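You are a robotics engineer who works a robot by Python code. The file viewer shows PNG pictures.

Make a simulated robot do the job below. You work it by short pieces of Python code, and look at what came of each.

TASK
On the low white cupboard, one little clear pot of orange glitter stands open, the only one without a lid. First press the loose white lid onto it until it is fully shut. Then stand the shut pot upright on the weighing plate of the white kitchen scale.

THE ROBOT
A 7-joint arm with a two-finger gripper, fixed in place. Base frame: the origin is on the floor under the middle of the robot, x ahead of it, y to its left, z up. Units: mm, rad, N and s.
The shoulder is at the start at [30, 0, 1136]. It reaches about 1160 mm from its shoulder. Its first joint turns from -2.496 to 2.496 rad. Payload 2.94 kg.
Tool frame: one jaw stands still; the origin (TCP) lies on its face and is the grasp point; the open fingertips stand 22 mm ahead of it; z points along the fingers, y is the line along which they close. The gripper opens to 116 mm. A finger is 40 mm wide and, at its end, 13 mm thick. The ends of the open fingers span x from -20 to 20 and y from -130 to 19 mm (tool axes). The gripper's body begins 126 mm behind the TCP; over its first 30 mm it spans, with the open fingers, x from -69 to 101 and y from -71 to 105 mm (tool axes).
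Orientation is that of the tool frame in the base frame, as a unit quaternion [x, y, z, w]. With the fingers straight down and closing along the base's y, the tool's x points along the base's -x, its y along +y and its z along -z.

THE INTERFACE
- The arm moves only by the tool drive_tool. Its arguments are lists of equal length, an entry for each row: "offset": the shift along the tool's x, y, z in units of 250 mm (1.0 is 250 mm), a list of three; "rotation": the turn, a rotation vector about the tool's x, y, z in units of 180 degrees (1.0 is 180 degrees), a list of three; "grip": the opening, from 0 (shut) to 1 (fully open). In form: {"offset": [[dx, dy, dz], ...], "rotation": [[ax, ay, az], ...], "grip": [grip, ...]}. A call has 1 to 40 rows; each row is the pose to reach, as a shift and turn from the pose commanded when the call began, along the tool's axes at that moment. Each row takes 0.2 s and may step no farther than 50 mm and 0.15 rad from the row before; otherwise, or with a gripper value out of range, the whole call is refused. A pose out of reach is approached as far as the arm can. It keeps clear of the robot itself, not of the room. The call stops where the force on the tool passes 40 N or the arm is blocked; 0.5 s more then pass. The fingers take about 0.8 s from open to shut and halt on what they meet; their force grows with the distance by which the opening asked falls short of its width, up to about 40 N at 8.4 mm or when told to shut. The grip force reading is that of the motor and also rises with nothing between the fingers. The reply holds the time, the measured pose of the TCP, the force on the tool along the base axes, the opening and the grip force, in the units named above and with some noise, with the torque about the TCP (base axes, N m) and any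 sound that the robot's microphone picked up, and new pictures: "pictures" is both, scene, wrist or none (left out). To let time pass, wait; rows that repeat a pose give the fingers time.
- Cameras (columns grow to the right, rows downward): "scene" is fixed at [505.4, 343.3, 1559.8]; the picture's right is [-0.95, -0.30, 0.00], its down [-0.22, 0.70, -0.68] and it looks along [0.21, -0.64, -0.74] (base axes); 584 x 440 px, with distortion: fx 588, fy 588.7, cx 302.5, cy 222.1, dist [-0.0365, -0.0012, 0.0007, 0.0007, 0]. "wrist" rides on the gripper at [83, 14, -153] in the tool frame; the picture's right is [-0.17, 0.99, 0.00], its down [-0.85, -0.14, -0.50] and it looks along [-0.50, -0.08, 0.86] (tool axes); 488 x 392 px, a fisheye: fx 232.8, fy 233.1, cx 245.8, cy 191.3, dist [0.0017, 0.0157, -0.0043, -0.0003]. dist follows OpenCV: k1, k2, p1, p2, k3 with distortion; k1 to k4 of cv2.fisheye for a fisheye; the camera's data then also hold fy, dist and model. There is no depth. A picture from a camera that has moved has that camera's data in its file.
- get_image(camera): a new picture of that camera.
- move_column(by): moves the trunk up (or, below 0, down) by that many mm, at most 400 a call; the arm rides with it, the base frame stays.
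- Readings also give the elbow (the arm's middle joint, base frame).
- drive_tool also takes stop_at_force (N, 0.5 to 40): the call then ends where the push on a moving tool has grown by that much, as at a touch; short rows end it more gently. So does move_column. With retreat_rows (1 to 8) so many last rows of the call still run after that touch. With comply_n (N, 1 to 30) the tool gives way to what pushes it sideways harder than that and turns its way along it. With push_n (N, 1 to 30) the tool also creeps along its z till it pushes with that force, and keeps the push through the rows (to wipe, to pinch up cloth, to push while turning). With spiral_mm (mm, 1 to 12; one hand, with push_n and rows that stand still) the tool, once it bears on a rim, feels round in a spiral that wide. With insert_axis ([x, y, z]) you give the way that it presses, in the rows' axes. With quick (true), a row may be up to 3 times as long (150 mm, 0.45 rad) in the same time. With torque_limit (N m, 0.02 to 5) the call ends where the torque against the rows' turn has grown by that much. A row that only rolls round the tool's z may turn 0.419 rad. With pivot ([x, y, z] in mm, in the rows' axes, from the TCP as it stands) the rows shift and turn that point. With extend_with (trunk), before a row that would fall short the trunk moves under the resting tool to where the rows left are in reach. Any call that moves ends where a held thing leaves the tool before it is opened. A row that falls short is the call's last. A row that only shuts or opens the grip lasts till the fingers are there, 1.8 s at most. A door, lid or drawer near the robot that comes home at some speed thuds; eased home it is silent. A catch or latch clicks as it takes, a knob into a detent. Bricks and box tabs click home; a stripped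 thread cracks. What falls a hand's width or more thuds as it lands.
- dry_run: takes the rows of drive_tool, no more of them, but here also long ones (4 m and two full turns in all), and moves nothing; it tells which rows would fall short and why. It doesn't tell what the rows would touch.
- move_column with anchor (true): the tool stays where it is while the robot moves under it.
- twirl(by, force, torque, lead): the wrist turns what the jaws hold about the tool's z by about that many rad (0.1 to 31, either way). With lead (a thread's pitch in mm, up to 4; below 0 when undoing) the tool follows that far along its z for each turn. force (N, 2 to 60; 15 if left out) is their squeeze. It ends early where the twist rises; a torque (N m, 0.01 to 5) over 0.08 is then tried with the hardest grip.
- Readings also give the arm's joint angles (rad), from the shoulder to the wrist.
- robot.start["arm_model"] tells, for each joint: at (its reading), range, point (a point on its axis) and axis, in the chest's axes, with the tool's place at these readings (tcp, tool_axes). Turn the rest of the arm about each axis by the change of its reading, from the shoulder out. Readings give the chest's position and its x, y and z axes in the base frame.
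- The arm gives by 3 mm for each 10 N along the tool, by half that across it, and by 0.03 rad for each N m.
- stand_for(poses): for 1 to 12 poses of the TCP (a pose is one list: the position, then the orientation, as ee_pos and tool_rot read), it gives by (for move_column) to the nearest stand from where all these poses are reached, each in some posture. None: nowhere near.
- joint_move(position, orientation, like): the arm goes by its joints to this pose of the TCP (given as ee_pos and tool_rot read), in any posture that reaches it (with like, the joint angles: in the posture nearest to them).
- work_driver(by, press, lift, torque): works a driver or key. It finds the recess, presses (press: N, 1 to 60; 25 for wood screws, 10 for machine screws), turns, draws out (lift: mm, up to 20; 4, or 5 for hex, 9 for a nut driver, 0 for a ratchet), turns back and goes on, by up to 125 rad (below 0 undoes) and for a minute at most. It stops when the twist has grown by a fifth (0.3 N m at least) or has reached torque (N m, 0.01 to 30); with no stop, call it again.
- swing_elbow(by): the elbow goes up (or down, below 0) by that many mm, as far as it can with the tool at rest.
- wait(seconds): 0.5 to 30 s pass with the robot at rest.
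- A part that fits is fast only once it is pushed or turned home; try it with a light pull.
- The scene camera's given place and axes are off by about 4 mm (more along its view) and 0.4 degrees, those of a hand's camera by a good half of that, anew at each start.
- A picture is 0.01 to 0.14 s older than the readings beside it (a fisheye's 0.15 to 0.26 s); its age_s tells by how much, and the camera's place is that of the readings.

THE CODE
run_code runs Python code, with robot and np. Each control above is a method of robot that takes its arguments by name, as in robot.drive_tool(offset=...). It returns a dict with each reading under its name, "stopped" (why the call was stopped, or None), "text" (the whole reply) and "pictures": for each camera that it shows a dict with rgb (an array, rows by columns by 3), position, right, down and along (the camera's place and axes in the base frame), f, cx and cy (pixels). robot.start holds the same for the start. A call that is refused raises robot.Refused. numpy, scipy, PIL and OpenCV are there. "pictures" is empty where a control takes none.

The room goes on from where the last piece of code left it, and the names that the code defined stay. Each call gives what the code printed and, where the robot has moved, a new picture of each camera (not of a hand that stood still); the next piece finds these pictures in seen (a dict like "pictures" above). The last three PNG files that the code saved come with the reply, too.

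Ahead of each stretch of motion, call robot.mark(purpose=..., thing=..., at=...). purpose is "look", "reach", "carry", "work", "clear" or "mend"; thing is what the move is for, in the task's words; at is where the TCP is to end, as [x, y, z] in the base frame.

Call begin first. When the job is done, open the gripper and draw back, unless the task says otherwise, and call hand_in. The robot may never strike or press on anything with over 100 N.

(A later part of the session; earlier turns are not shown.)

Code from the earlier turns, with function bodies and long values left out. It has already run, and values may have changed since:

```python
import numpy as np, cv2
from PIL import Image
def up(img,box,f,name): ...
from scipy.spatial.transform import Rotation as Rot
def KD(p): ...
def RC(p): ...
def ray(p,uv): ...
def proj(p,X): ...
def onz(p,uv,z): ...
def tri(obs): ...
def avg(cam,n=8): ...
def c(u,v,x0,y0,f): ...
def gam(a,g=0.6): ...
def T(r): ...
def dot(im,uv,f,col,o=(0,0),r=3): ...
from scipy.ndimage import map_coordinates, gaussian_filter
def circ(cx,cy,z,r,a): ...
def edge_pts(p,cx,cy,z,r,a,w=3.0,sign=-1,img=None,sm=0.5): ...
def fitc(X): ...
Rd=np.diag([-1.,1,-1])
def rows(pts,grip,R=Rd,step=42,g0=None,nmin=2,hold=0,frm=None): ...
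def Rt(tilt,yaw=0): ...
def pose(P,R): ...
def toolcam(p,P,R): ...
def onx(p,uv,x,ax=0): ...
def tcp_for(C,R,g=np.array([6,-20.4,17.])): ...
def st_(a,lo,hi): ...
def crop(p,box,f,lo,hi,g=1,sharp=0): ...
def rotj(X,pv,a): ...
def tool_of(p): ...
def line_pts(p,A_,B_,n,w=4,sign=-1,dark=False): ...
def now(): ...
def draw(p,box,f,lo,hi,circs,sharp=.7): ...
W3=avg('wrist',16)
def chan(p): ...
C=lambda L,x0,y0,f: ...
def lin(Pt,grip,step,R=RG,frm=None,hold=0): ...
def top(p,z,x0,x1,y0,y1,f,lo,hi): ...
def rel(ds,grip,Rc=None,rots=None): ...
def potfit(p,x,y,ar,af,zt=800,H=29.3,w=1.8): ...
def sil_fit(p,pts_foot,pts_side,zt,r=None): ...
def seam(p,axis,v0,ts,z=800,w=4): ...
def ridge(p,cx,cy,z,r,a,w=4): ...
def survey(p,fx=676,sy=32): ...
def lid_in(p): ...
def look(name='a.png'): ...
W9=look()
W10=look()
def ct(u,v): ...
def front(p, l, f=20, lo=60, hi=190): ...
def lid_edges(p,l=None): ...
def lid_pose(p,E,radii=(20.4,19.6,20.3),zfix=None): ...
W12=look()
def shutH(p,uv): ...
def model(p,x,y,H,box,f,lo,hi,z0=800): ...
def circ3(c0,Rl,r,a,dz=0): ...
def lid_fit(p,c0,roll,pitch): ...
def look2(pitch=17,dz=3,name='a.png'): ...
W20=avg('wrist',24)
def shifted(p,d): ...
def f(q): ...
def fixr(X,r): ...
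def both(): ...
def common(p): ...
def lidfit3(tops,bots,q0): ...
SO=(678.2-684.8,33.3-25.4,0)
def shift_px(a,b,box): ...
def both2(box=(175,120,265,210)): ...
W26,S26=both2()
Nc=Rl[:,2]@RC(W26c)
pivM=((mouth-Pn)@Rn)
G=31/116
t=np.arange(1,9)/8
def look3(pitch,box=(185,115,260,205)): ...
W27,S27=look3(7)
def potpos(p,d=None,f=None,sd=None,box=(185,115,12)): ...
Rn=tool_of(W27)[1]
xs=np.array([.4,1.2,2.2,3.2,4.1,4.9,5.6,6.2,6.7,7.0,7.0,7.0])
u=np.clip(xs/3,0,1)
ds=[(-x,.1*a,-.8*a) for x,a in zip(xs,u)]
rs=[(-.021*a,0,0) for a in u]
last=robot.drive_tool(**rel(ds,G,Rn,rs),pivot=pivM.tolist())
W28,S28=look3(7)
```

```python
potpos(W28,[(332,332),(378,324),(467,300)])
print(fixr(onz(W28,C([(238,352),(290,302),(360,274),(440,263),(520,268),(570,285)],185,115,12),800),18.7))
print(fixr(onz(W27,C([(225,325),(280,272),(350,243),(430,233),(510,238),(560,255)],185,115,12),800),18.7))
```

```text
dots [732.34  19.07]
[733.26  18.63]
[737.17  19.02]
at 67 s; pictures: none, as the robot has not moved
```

```python
Rn=tool_of(W28)[1]
ii=np.arange(1,13)
ds=[(-.38*i,-.04*i,-.33*i) for i in ii];rs=[(0,-.004*i,0) for i in ii]
ds+=[ds[-1]]*2;rs+=[rs[-1]]*2
last=robot.drive_tool(**rel(ds,G,Rn,rs),pivot=pivM.tolist(),stop_at_force=3);print(last['text'])
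W29,S29=look3(5)
```

```text
time: 68.8
ee_pos: [725.2, 39.0, 848.8]
tool_rot: [-0.002, 0.984, -0.019, 0.175]
wrist_force: [1.1, -0.7, 0.0]
wrist_torque: [-0.02, 0.0, -0.01]
grip_width: 40.8
grasp_force: 38.3
joint angles: [-0.154, 0.429, 0.058, 0.305, -0.293, 0.096, 0.304]
elbow: [494.3, 38.2, 1321.2]
joints allow a turn about the tool's z of: [3.316, -3.316]
trunk travel left (down, up): [-317.0, 173.0]
chest position: [2.5, 0.5, 1222.4]
chest axes: [[1.0, 0.0, -0.0023], [0.0, 1.0, -0.0002], [0.0023, 0.0002, 1.0]]
stopped in row 7: the force on the tool changed by as much as was asked; the commanded pose now lies on the row's line, as far along as the tool got
[725.5  38.7 847.8] [-0.0414 -0.3527  0.002 ]
front 677.2 side 32.849999999999994 ramekin z 845.32 [ 771.75 -141.15   42.92]
lid (array([733.43,  18.34, 839.1 ]), array([-0.37,  6.06]), np.float64(0.975), np.float64(0.45)) mouth [732.51  18.28 830.4 ] by hand [733.69  18.31 839.1 ] [0.102 0.004 0.995]
at 69 s; pictures: scene, wrist, a.png, b.png
```

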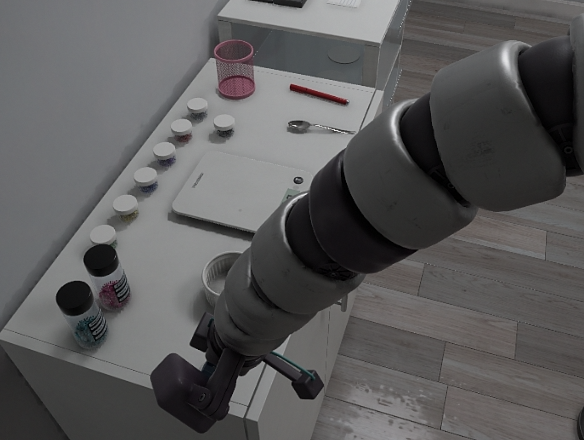

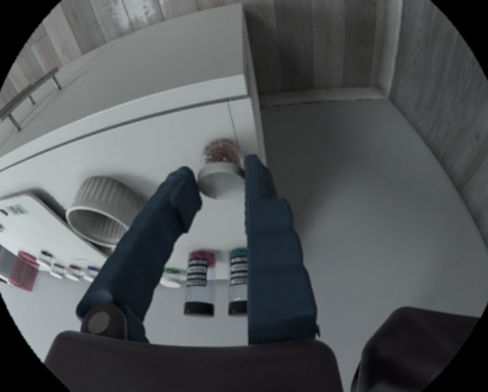

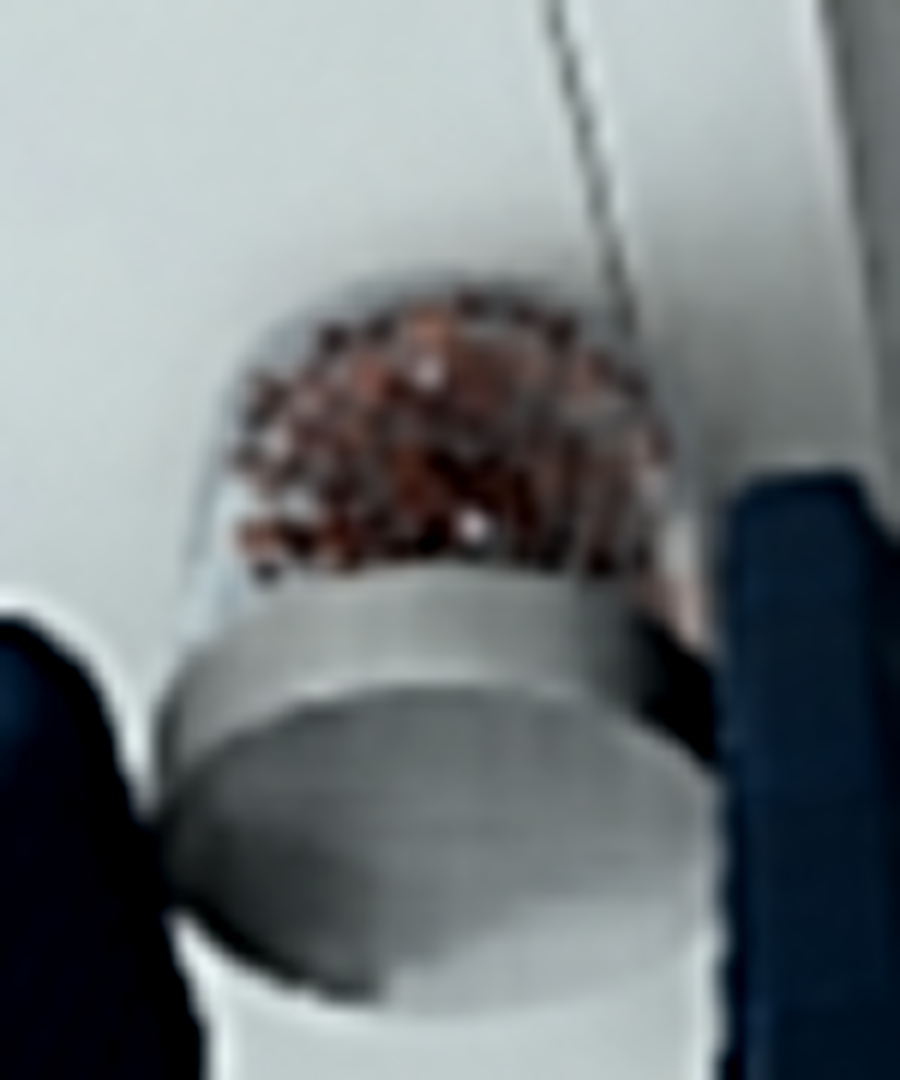

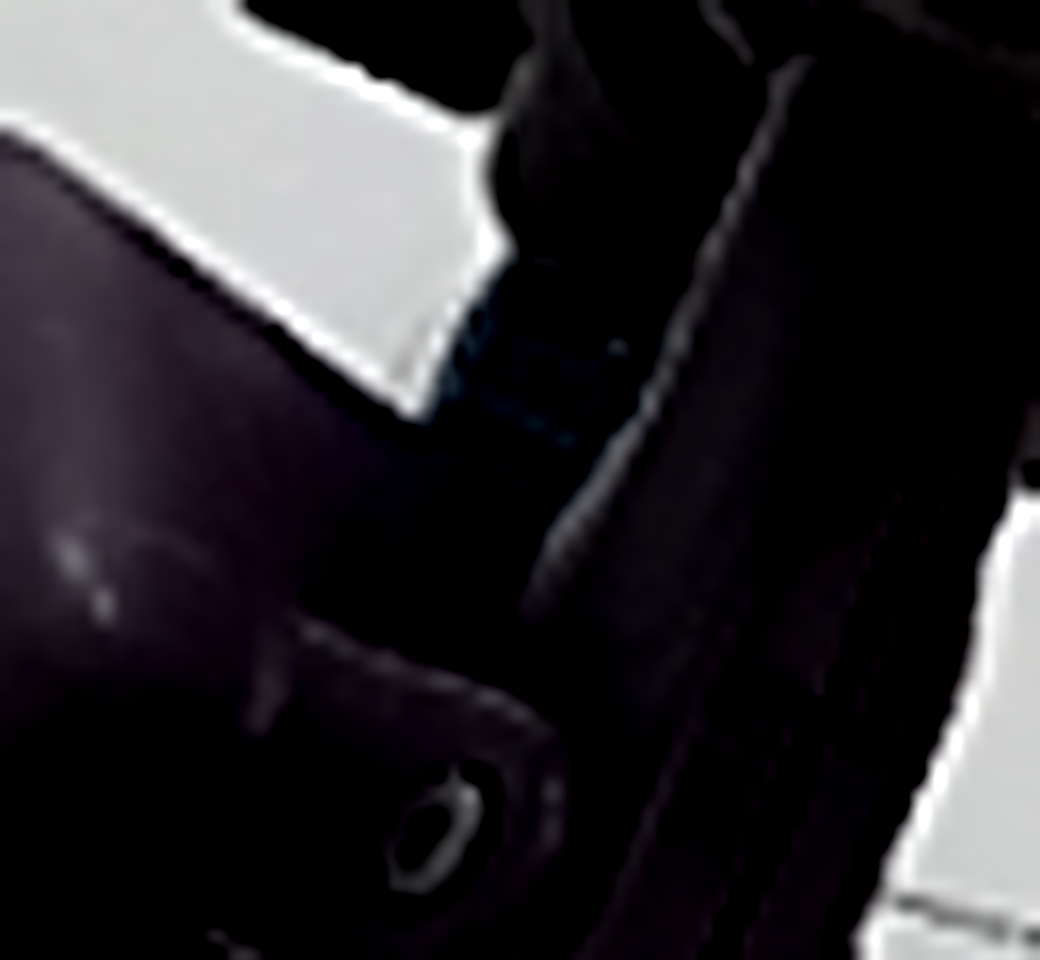

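```python
def plot(ys,xs,W=1400,H=420,lo=None,hi=None,marks=()):
    im=np.full((H,W,3),255,np.uint8);cols=[(220,0,0),(0,150,0),(0,0,220),(200,120,0),(0,0,0)]
    lo=min(y.min() for y in ys) if lo is None else lo;hi=max(y.max() for y in ys) if hi is None else hi
    X=lambda x:((np.asarray(x)-xs[0])/(xs[-1]-xs[0])*(W-1)).astype(int)
    for m in marks:
        cv2.line(im,(int(X(m)),0),(int(X(m)),H),(215,215,215),1);cv2.putText(im,str(m),(int(X(m))-10,12),0,.35,(0,0,0))
    for y,col in zip(ys,cols): cv2.polylines(im,[np.c_[X(xs),((hi-y)/(hi-lo)*(H-1)).astype(int)].astype(np.int32)],False,col,1,cv2.LINE_AA)
    return im
ims=[];pl=[]
for p,m in ((W27,(740.9,19.54,831.49)),(W28,(734.46,19.41,831.14)),(W29,(732.51,18.28,830.4))):
    a,zs,ts=front(p,np.array(m),10);im=st_(a,60,185).copy()
    for t in (-20.5,-19,0,19,20.5): im[::6,int((t+25)*10)]=(255,0,0)
    ims.append(cv2.resize(im[:350],None,fx=1,fy=1.6))
    g=a[...,1];pl.append(plot([g[(zs<z1)&(zs>z0)].mean(0) for z0,z1 in ((-26,-20),(-20,-14),(-14,-9),(0,5))],ts,1500,260,60,175,range(-24,25)))
Image.fromarray(np.hstack(ims)).save('a.png');Image.fromarray(np.vstack(pl)).save('b.png')
potpos(W29,[(335,335),(380,325),(470,302)])
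```

```text
dots [730.35  18.24]
at 69 s; pictures: a.png, b.png
```

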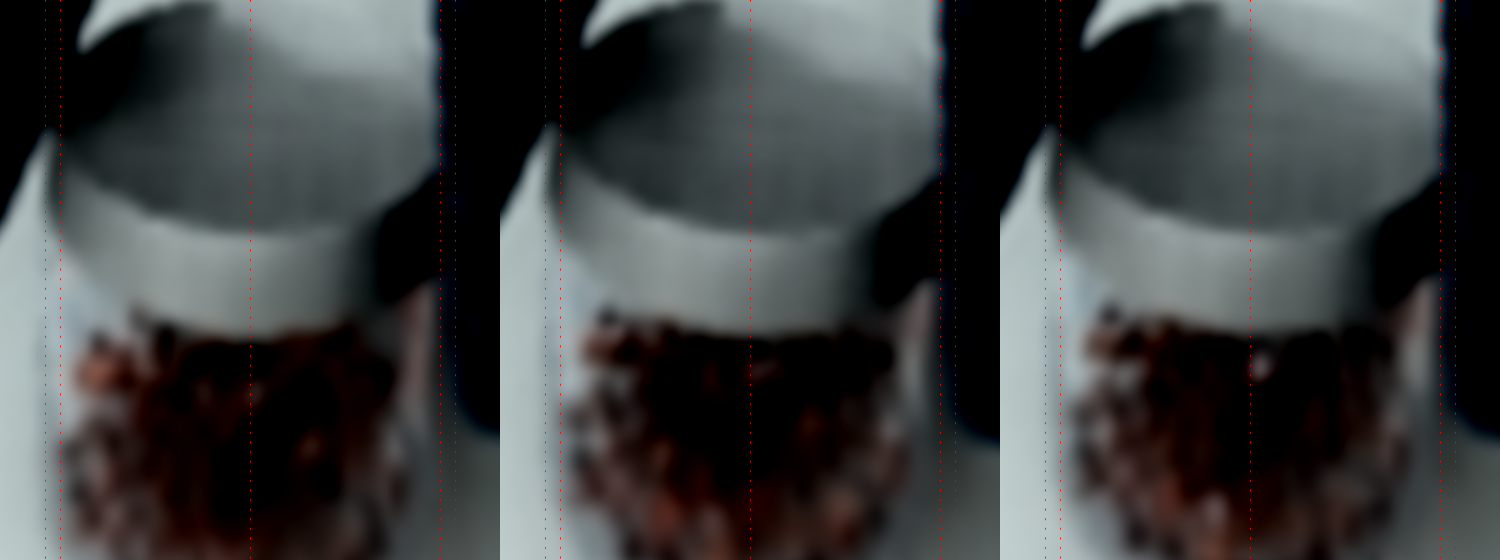

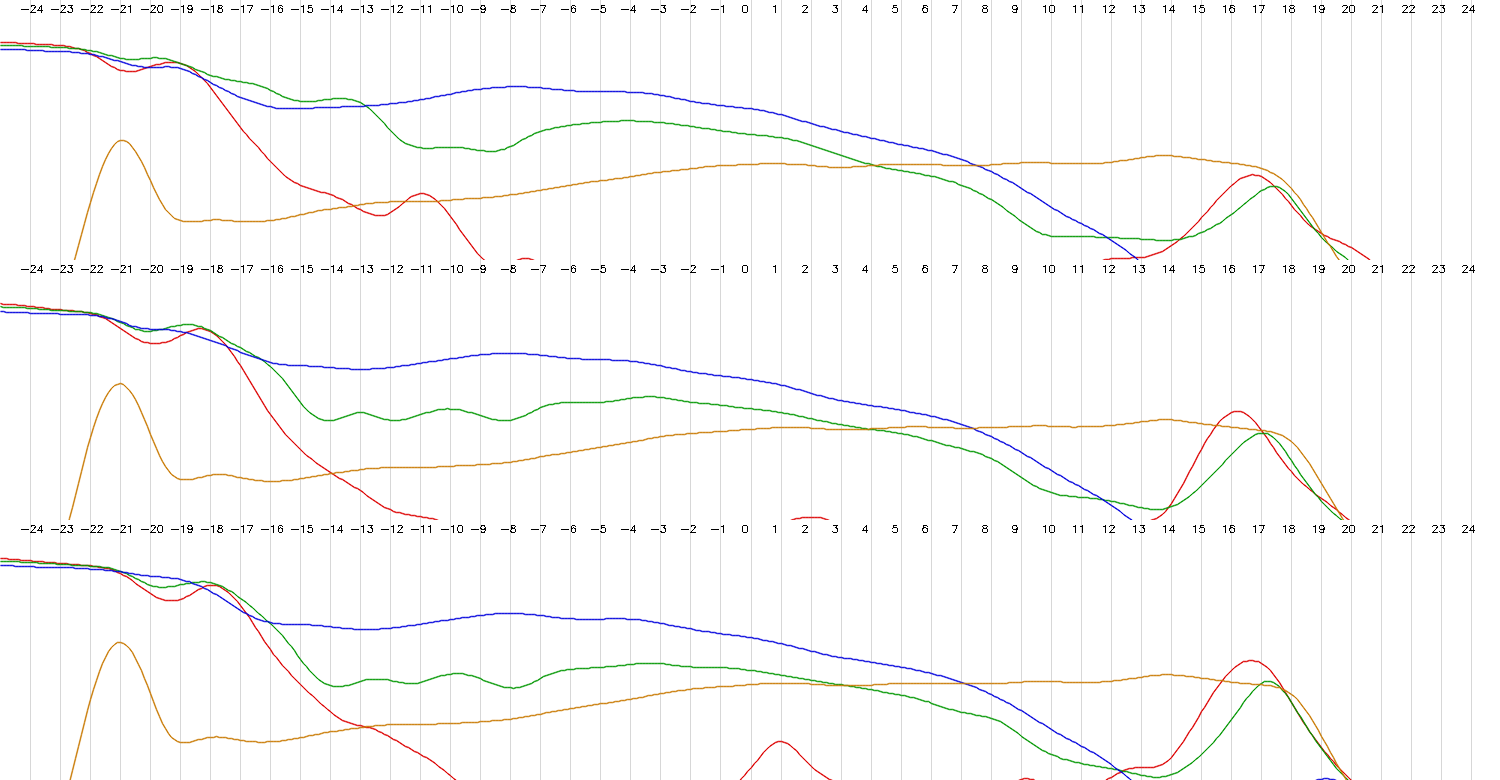

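```python
Rn=tool_of(W29)[1]
ds=[(0,0,1.2),(0,0,2.2),(-.4,0,2.3),(-1.2,0,2.3),(-2.1,0,2.3),(-2.9,0,2.3),(-3.6,0,2.3),(-4.2,0,2.3),(-4.6,0,2.3),(-4.6,0,2.3)]
rs=[(0,.02,0),(.003,.05,0)]+[(.005,.075,0)]*8
last=robot.drive_tool(**rel(ds,G,Rn,rs),pivot=pivM.tolist());print(last['text'])
W30,S30=look3(10)
```

```text
time: 70.8
ee_pos: [721.5, 39.1, 849.2]
tool_rot: [-0.002, 0.99, -0.015, 0.141]
wrist_force: [0.4, 0.0, 0.0]
wrist_torque: [-0.04, 0.02, 0.02]
grip_width: 40.8
grasp_force: 38.4
joint angles: [-0.175, 0.438, 0.077, 0.278, -0.176, 0.145, 0.166]
elbow: [495.8, 37.1, 1321.0]
joints allow a turn about the tool's z of: [3.316, -3.491]
trunk travel left (down, up): [-317.0, 173.0]
chest position: [2.6, 0.5, 1222.4]
chest axes: [[1.0, 0.0, -0.0024], [0.0, 1.0, -0.0002], [0.0024, 0.0002, 1.0]]
[723.9  38.3 849.3] [-0.0336 -0.2835  0.0019]
front 676.9 side 31.75 ramekin z 844.98 [ 771.41 -142.25   42.97]
lid (array([731.5 ,  19.15, 840.29]), array([0.28, 9.96]), np.float64(0.976), np.float64(0.45)) mouth [729.99  19.19 831.67] by hand [731.72  19.07 840.29] [ 0.171 -0.003  0.985]
at 71 s; pictures: scene, wrist, a.png, b.png
```

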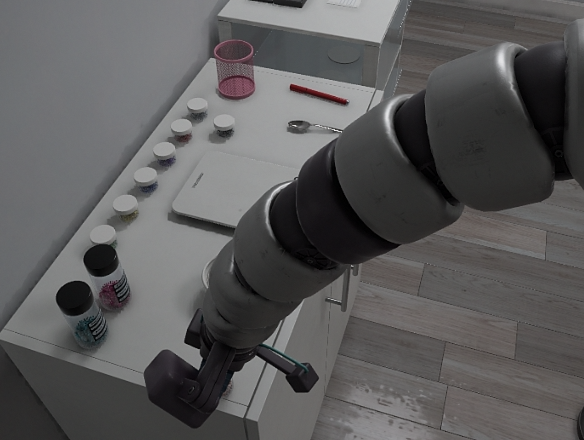

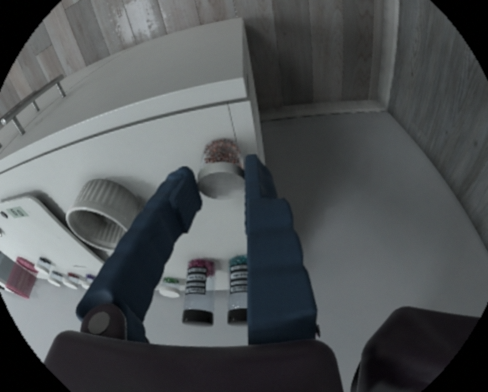

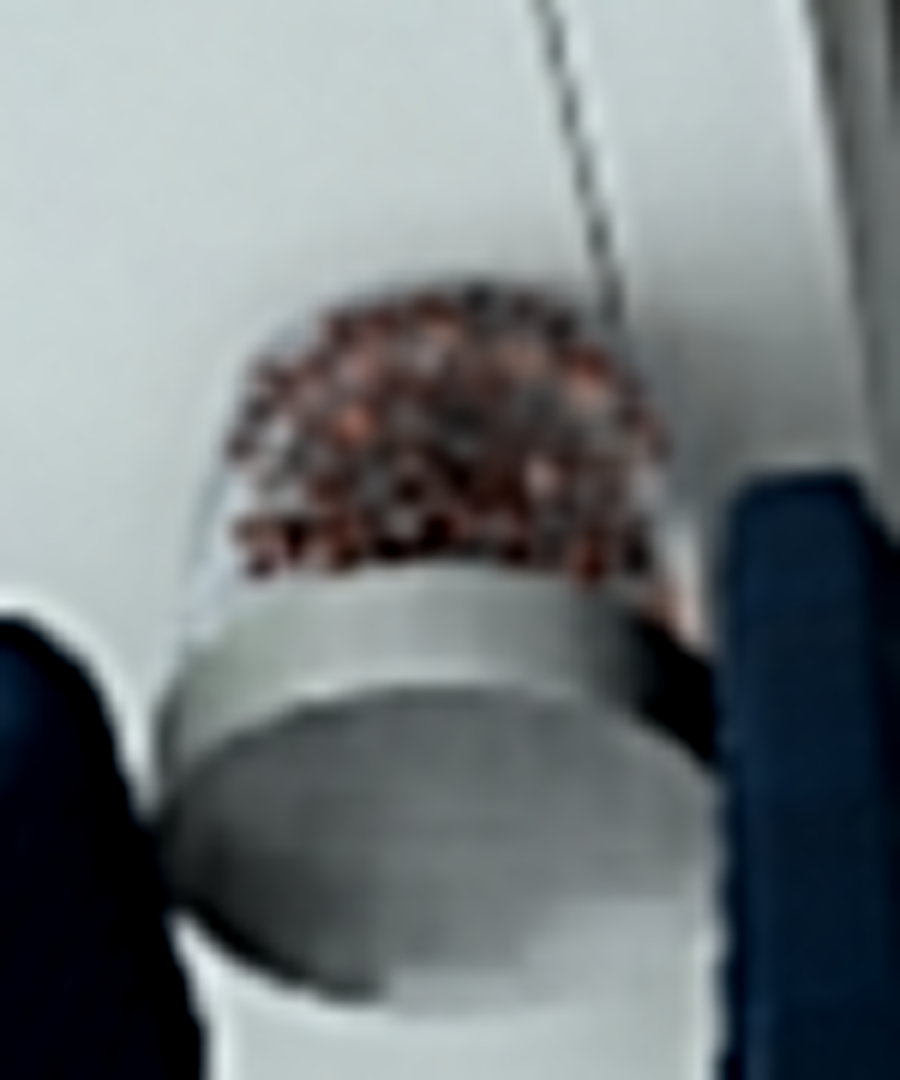

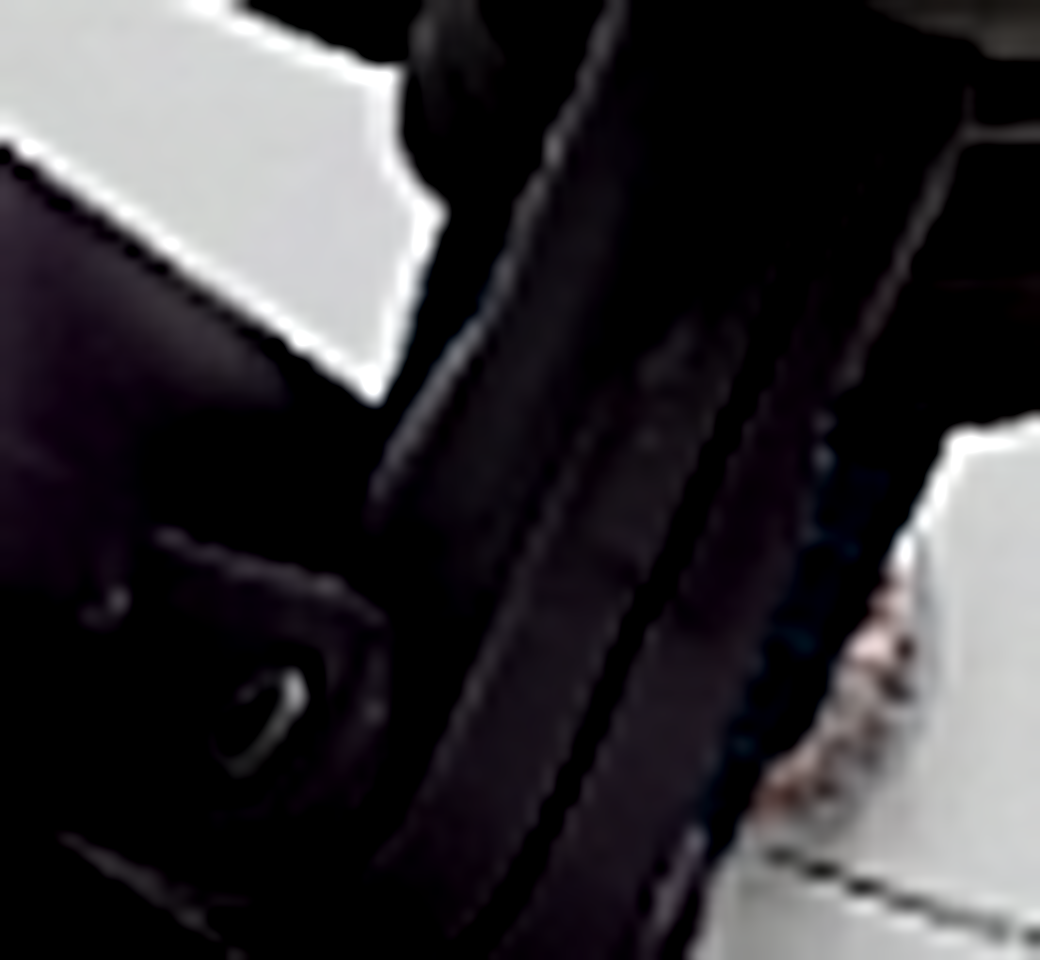

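```python
potpos(W30,[(340,325),(385,316),(477,296)])
print('scene',onz(shifted(S30,SO),c(868,645,175,345,16),803)[:2]+[11.7,5.2])
def prof(p,m):
    a,zs,ts=front(p,np.array(m),10);g=a[...,1];o=[]
    for z0,z1 in ((-26,-20),(-20,-15)):
        y=g[(zs<z1)&(zs>z0)].mean(0);y2=-np.gradient(np.gradient(gaussian_filter(y,4)))
        l=ts[(ts>-19.8)&(ts<-15)][np.argmax(y2[(ts>-19.8)&(ts<-15)])];r=ts[(ts>14)&(ts<19.5)][np.argmax(y2[(ts>14)&(ts<19.5)])];o.append((round(l,1),round(r,1),round((l+r)/2,2)))
    return o
print(prof(W30,(729.99,19.19,831.67)),prof(W29,(732.51,18.28,830.4)))
for p in (W9,W10,W12): print(prof(p,lid_in(p)+[0,-.15,-8.75]))
```

```text
dots [726.86  19.27]
scene [726.70037912  18.80378778]
[(np.float64(-18.3), np.float64(17.1), np.float64(-0.6)), (np.float64(-18.1), np.float64(17.2), np.float64(-0.45))] [(np.float64(-17.7), np.float64(16.8), np.float64(-0.45)), (np.float64(-17.8), np.float64(17.3), np.float64(-0.25))]
[(np.float64(-19.5), np.float64(19.4), np.float64(-0.05)), (np.float64(-15.1), np.float64(14.9), np.float64(-0.1))]
[(np.float64(-19.7), np.float64(19.4), np.float64(-0.15)), (np.float64(-15.1), np.float64(14.7), np.float64(-0.2))]
[(np.float64(-19.8), np.float64(18.3), np.float64(-0.75)), (np.float64(-19.8), np.float64(14.2), np.float64(-2.8))]
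at 71 s; pictures: none, as the robot has not moved
```

```python
Rn=tool_of(W30)[1]
ds=[(0,0,.8),(0,0,1.2),(0,0,1.2),(-.3,0,1.2),(-.8,0,1.2),(-1.3,0,1.2),(-1.8,0,1.2),(-2.2,0,1.2),(-2.4,0,1.2)]
last=robot.drive_tool(**rel(ds,G,Rn));print(last['text'])
W31,S31=look3(10)
```

```text
time: 72.8
ee_pos: [720.6, 37.9, 852.8]
tool_rot: [-0.003, 0.99, -0.016, 0.141]
wrist_force: [-0.1, -0.1, 0.4]
wrist_torque: [-0.03, 0.0, -0.02]
grip_width: 40.8
grasp_force: 38.1
joint angles: [-0.173, 0.435, 0.077, 0.283, -0.183, 0.143, 0.171]
elbow: [496.4, 41.3, 1325.1]
joints allow a turn about the tool's z of: [3.316, -3.491]
trunk travel left (down, up): [-317.0, 173.0]
chest position: [2.6, 0.5, 1222.4]
chest axes: [[1.0, 0.0, -0.0023], [0.0, 1.0, -0.0002], [0.0023, 0.0002, 1.0]]
[721.   38.4 852.3] [-0.0315 -0.2839  0.002 ]
front 677.4 side 32.45 ramekin z 845.54 [ 771.76 -141.55   43.  ]
lid (array([728.28,  18.6 , 842.7 ]), array([0.41, 9.87]), np.float64(0.975), np.float64(0.49)) mouth [726.78  18.66 834.08] by hand [728.47  18.5  842.7 ] [ 0.17  -0.005  0.985]
at 73 s; pictures: scene, wrist, a.png, b.png
```

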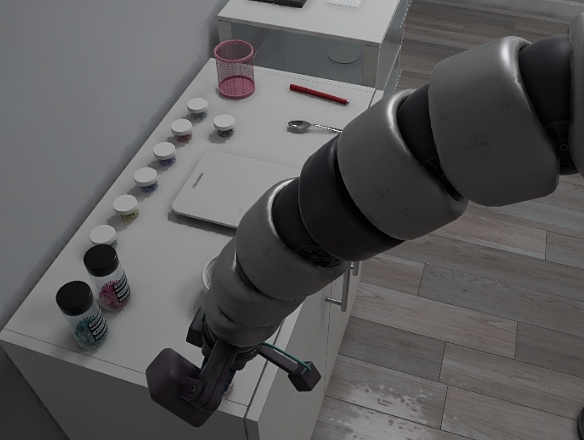

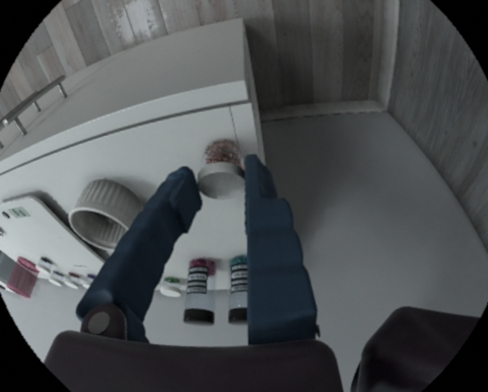

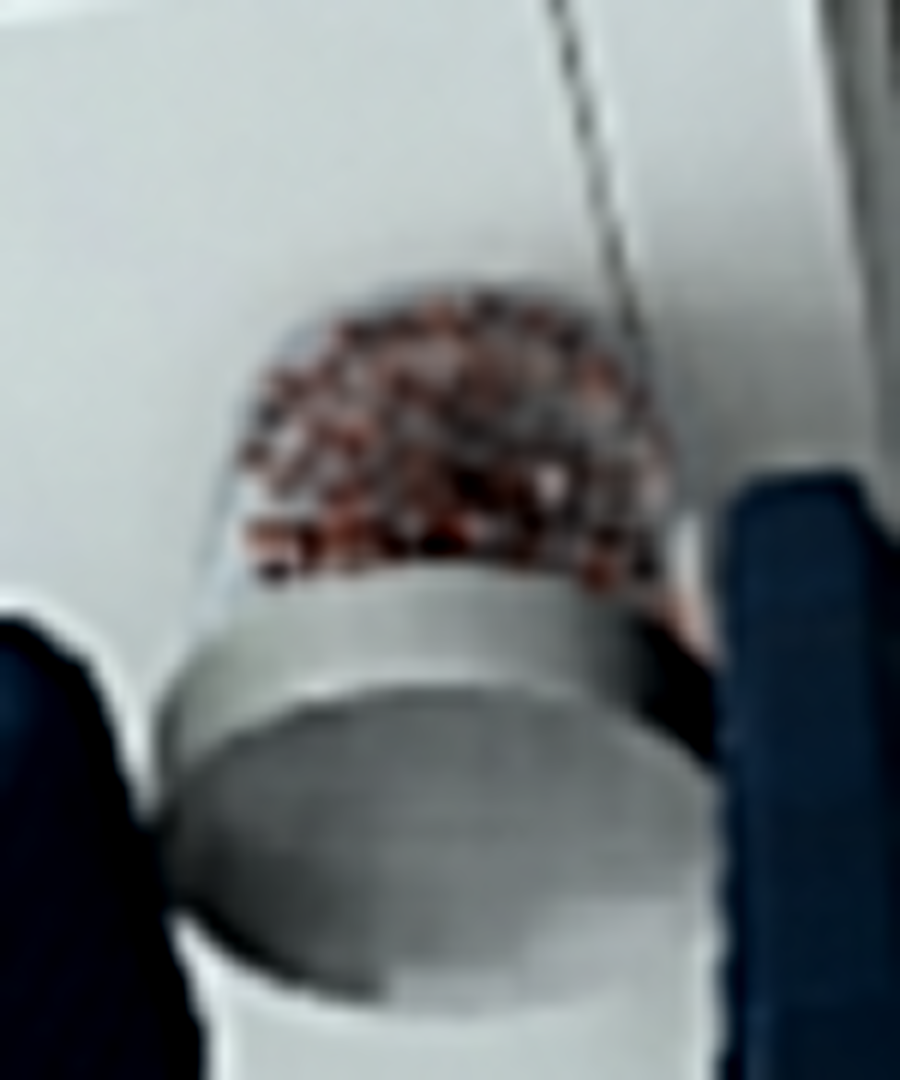

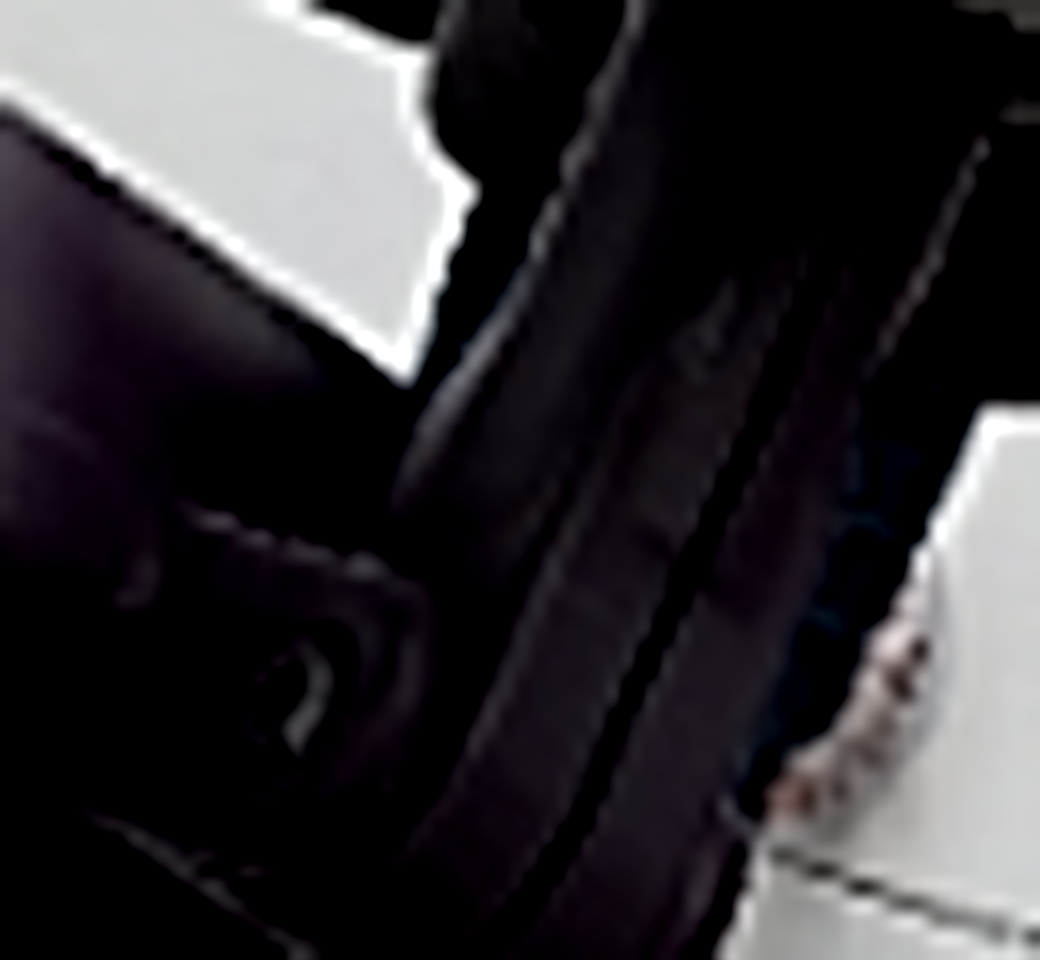

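```python
potpos(W31,[(347,333),(393,324),(483,302)])
print('scene',onz(shifted(S31,SO),c(880,645,175,345,16),803)[:2]+[11.7,5.2])
print(prof(W31,(726.78,18.66,834.08)))
```

```text
dots [725.92  18.57]
scene [725.70155969  18.48105505]
[(np.float64(-17.4), np.float64(17.1), np.float64(-0.15)), (np.float64(-17.5), np.float64(17.4), np.float64(-0.05))]
at 73 s; pictures: none, as the robot has not moved
```

```python
Rn=tool_of(W31)[1]
ds=[(-.3,0,-.35),(-.7,0,-.7),(-1.15,0,-1.0),(-1.6,0,-1.3),(-2,0,-1.6),(-2.3,0,-1.9),(-2.3,0,-1.9)]
last=robot.drive_tool(**rel(ds,G,Rn),stop_at_force=3);print(last['text'])
W32,S32=look3(10)
```

```text
time: 74.5
ee_pos: [718.3, 39.3, 851.5]
tool_rot: [-0.002, 0.99, -0.015, 0.141]
wrist_force: [0.4, 0.1, 2.5]
wrist_torque: [0.01, -0.05, 0.0]
grip_width: 40.8
grasp_force: 37.9
joint angles: [-0.171, 0.433, 0.075, 0.284, -0.187, 0.14, 0.176]
elbow: [495.8, 39.3, 1326.6]
joints allow a turn about the tool's z of: [3.316, -3.491]
trunk travel left (down, up): [-317.0, 173.0]
chest position: [2.5, 0.5, 1222.4]
chest axes: [[1.0, 0.0, -0.0023], [0.0, 1.0, -0.0003], [0.0023, 0.0003, 1.0]]
[719.8  38.9 850.2] [-0.0326 -0.2836  0.0026]
front 677.8 side 32.95 ramekin z 844.71 [ 772.95 -141.05   43.1 ]
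lid (array([726.36,  18.57, 841.42]), array([0.3 , 9.99]), np.float64(0.976), np.float64(0.55)) mouth [724.84  18.62 832.8 ] by hand [726.57  18.49 841.42] [ 0.171 -0.004  0.985]
at 75 s; pictures: scene, wrist, a.png, b.png
```

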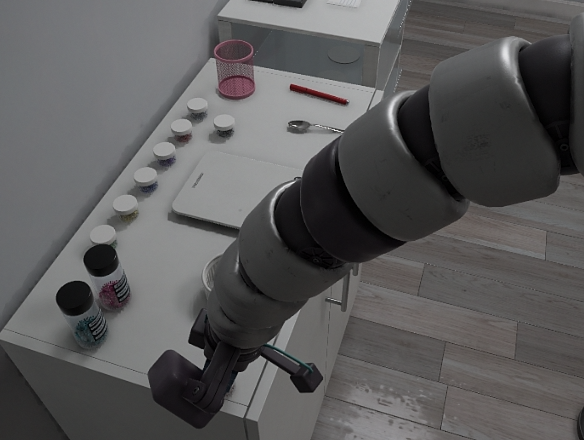

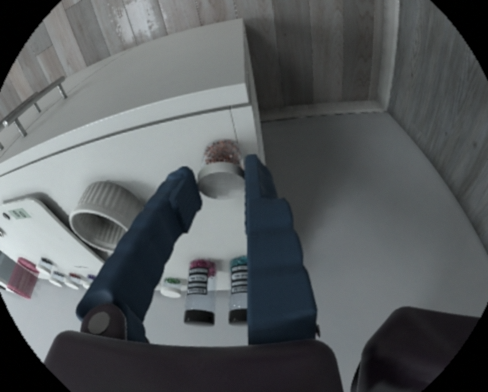

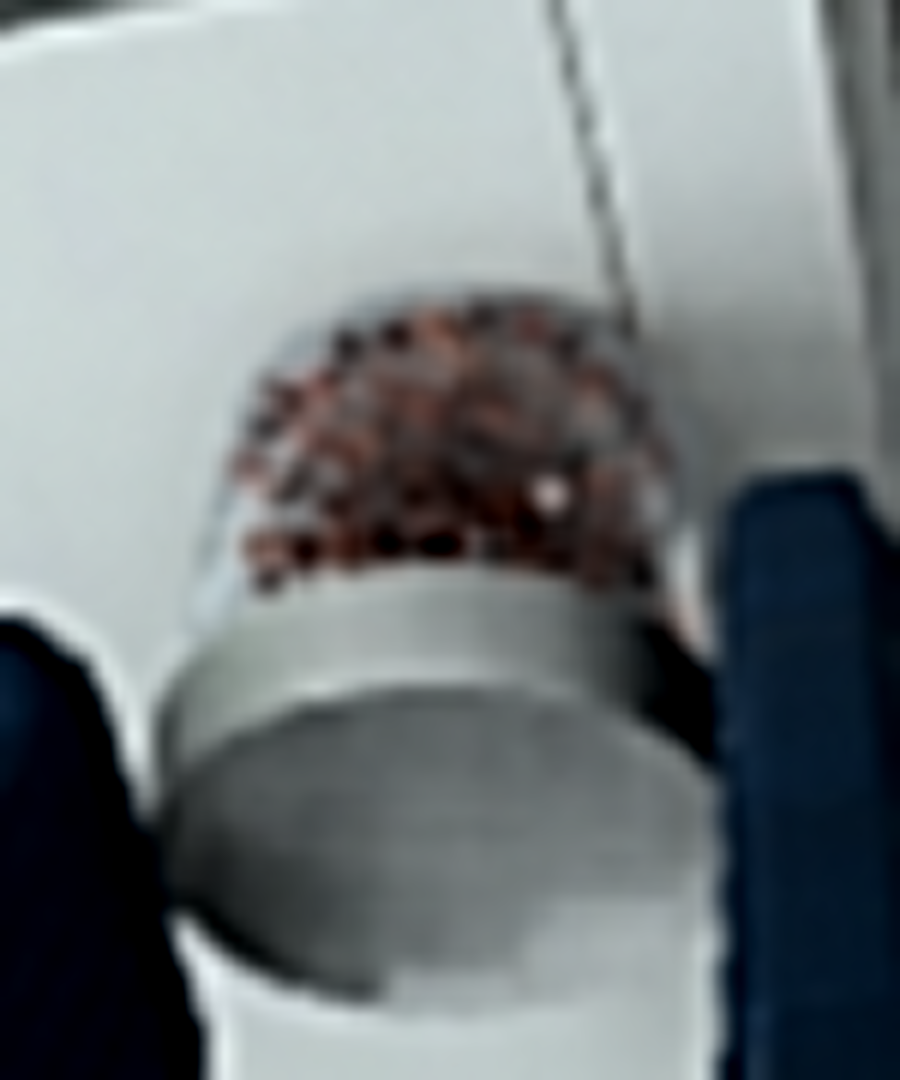

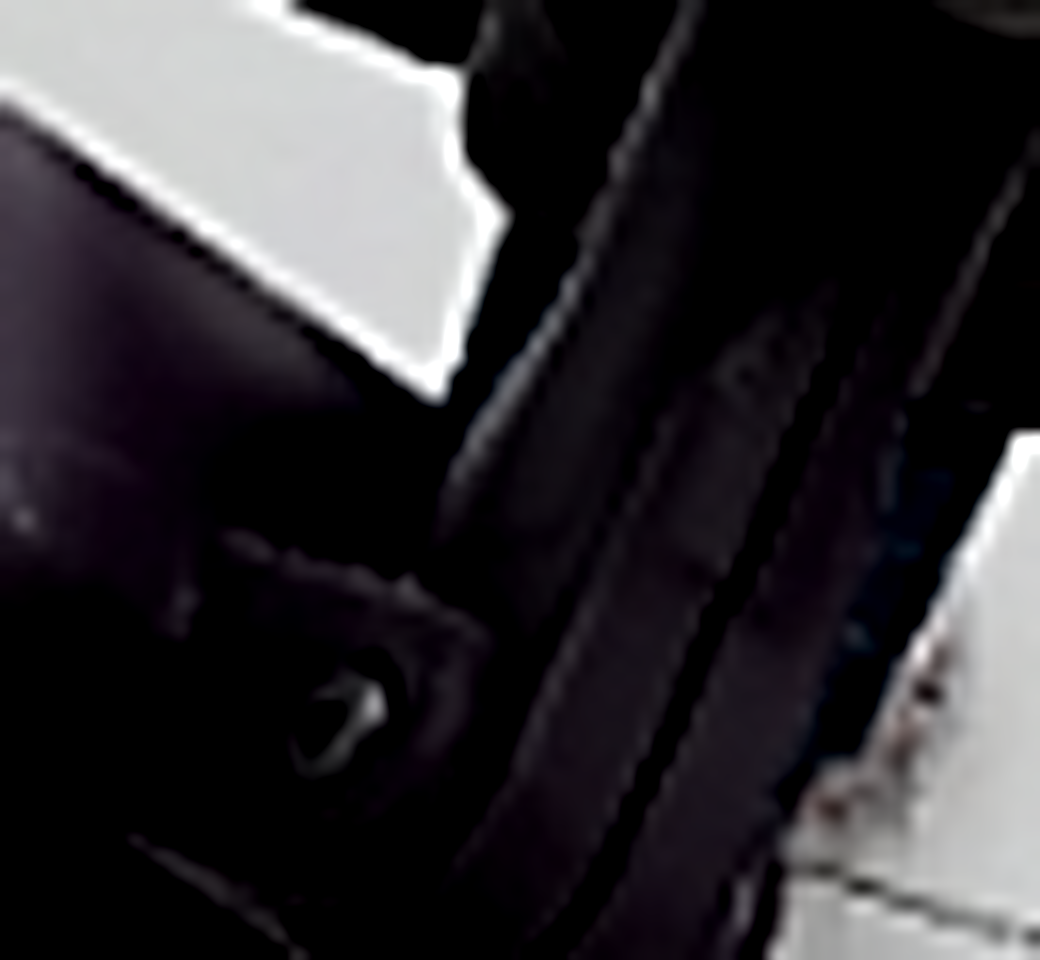

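```python
potpos(W32,[(347,342),(395,332),(482,310)])
print(prof(W32,(724.84,18.62,832.8)))
print('scene shift',onz(S32,C([(927,690),(828,807)],175,345,16),803)-onz(S31,C([(903,680),(792,798)],175,345,16),803))
# the pot's own shape, from the closest view: radial profiles of the rim
W3c=shifted(W3,(0,.7,0))
Image.fromarray(top(W3c,829.5,728,780,-7,45,20,70,190)).save('a.png')
Image.fromarray(crop(W20,(180,130,248,190),16,60,185,1,1.5)).save('b.png')
```

```text
dots [723.91  18.65]
[(np.float64(-17.3), np.float64(17.1), np.float64(-0.1)), (np.float64(-17.3), np.float64(17.2), np.float64(-0.05))]
scene shift [[-2.34998453  0.23260883  0.        ]
 [-3.2840143  -0.18494123  0.        ]]
at 75 s; pictures: a.png, b.png
```

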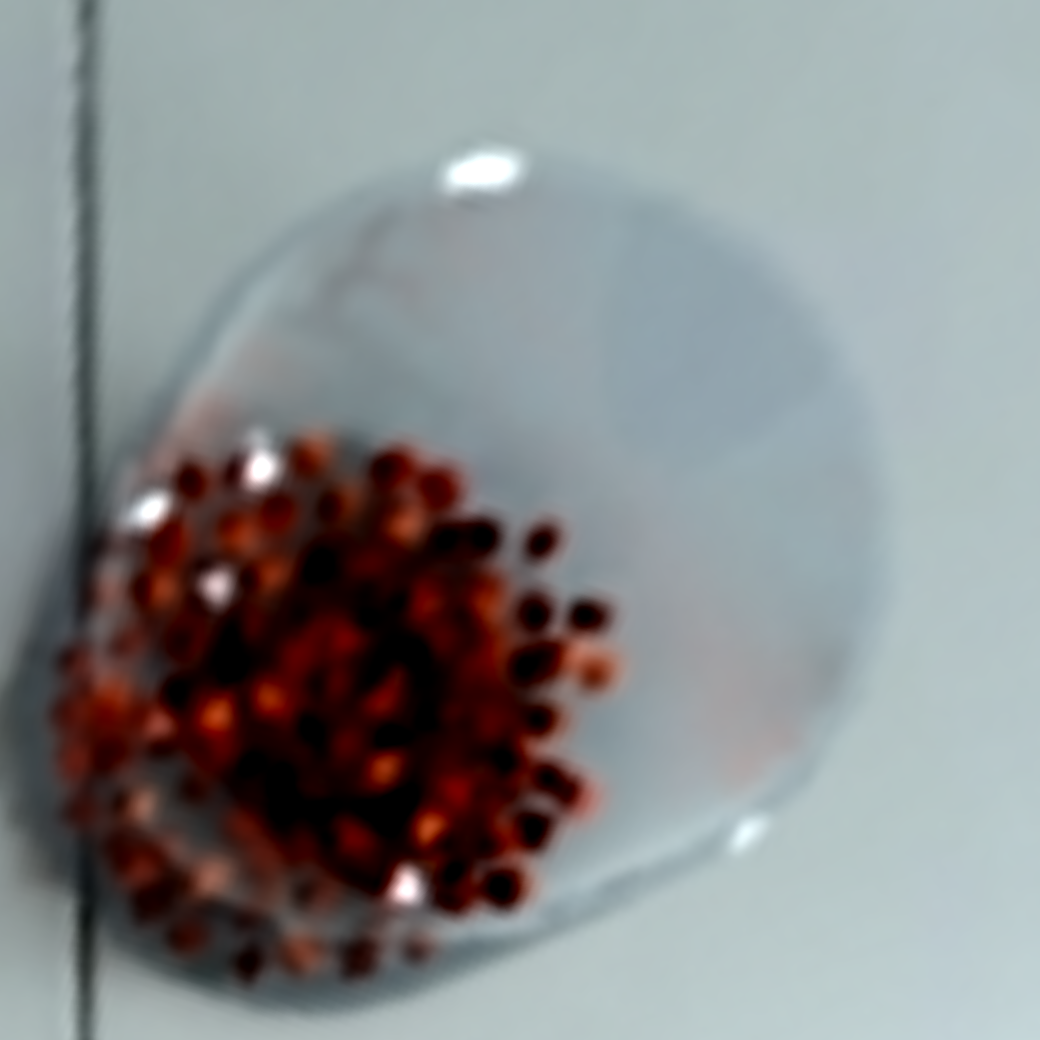

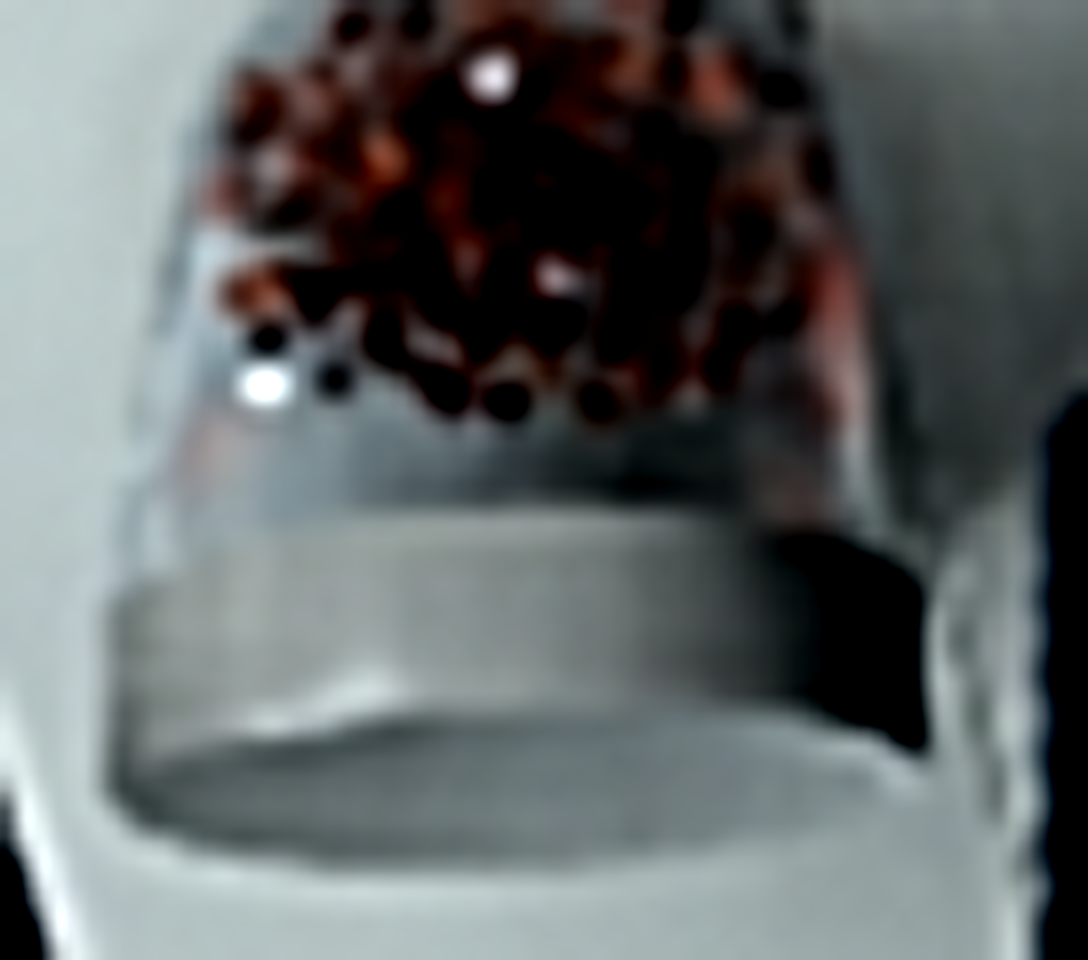

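```python
Rn=tool_of(W32)[1]
ds=[(0,0,.9),(0,.1,1.5),(-.3,.4,1.6),(-.7,.7,1.6),(-1.1,1.0,1.5)]+[(-1.1-.2*i,1.0+.05*i,1.5-.45*i) for i in range(1,17)]
last=robot.drive_tool(**rel(ds[:5],G,Rn));print(last['text'])
W33,S33=look3(10)
```

```text
time: 75.8
ee_pos: [717.1, 40.0, 850.4]
tool_rot: [-0.002, 0.99, -0.016, 0.141]
wrist_force: [0.1, 0.3, 1.4]
wrist_torque: [-0.01, 0.0, 0.0]
grip_width: 40.8
grasp_force: 38.4
joint angles: [-0.171, 0.433, 0.073, 0.288, -0.192, 0.138, 0.187]
elbow: [495.8, 42.6, 1323.6]
joints allow a turn about the tool's z of: [3.316, -3.491]
trunk travel left (down, up): [-317.0, 173.0]
chest position: [2.6, 0.5, 1222.4]
chest axes: [[1.0, 0.0, -0.0023], [0.0, 1.0, -0.0003], [0.0023, 0.0003, 1.0]]
[716.7  40.2 850.2] [-0.0329 -0.2841  0.0037]
front 675.6 side 32.65 ramekin z 843.83 [ 771.96 -141.35   43.45]
lid (array([725.24,  20.12, 842.38]), array([ 0.22, 10.  ]), np.float64(0.975), np.float64(0.55)) mouth [723.72  20.15 833.76] by hand [725.48  20.08 842.38] [ 0.17  -0.004  0.985]
at 76 s; pictures: scene, wrist, a.png, b.png
```

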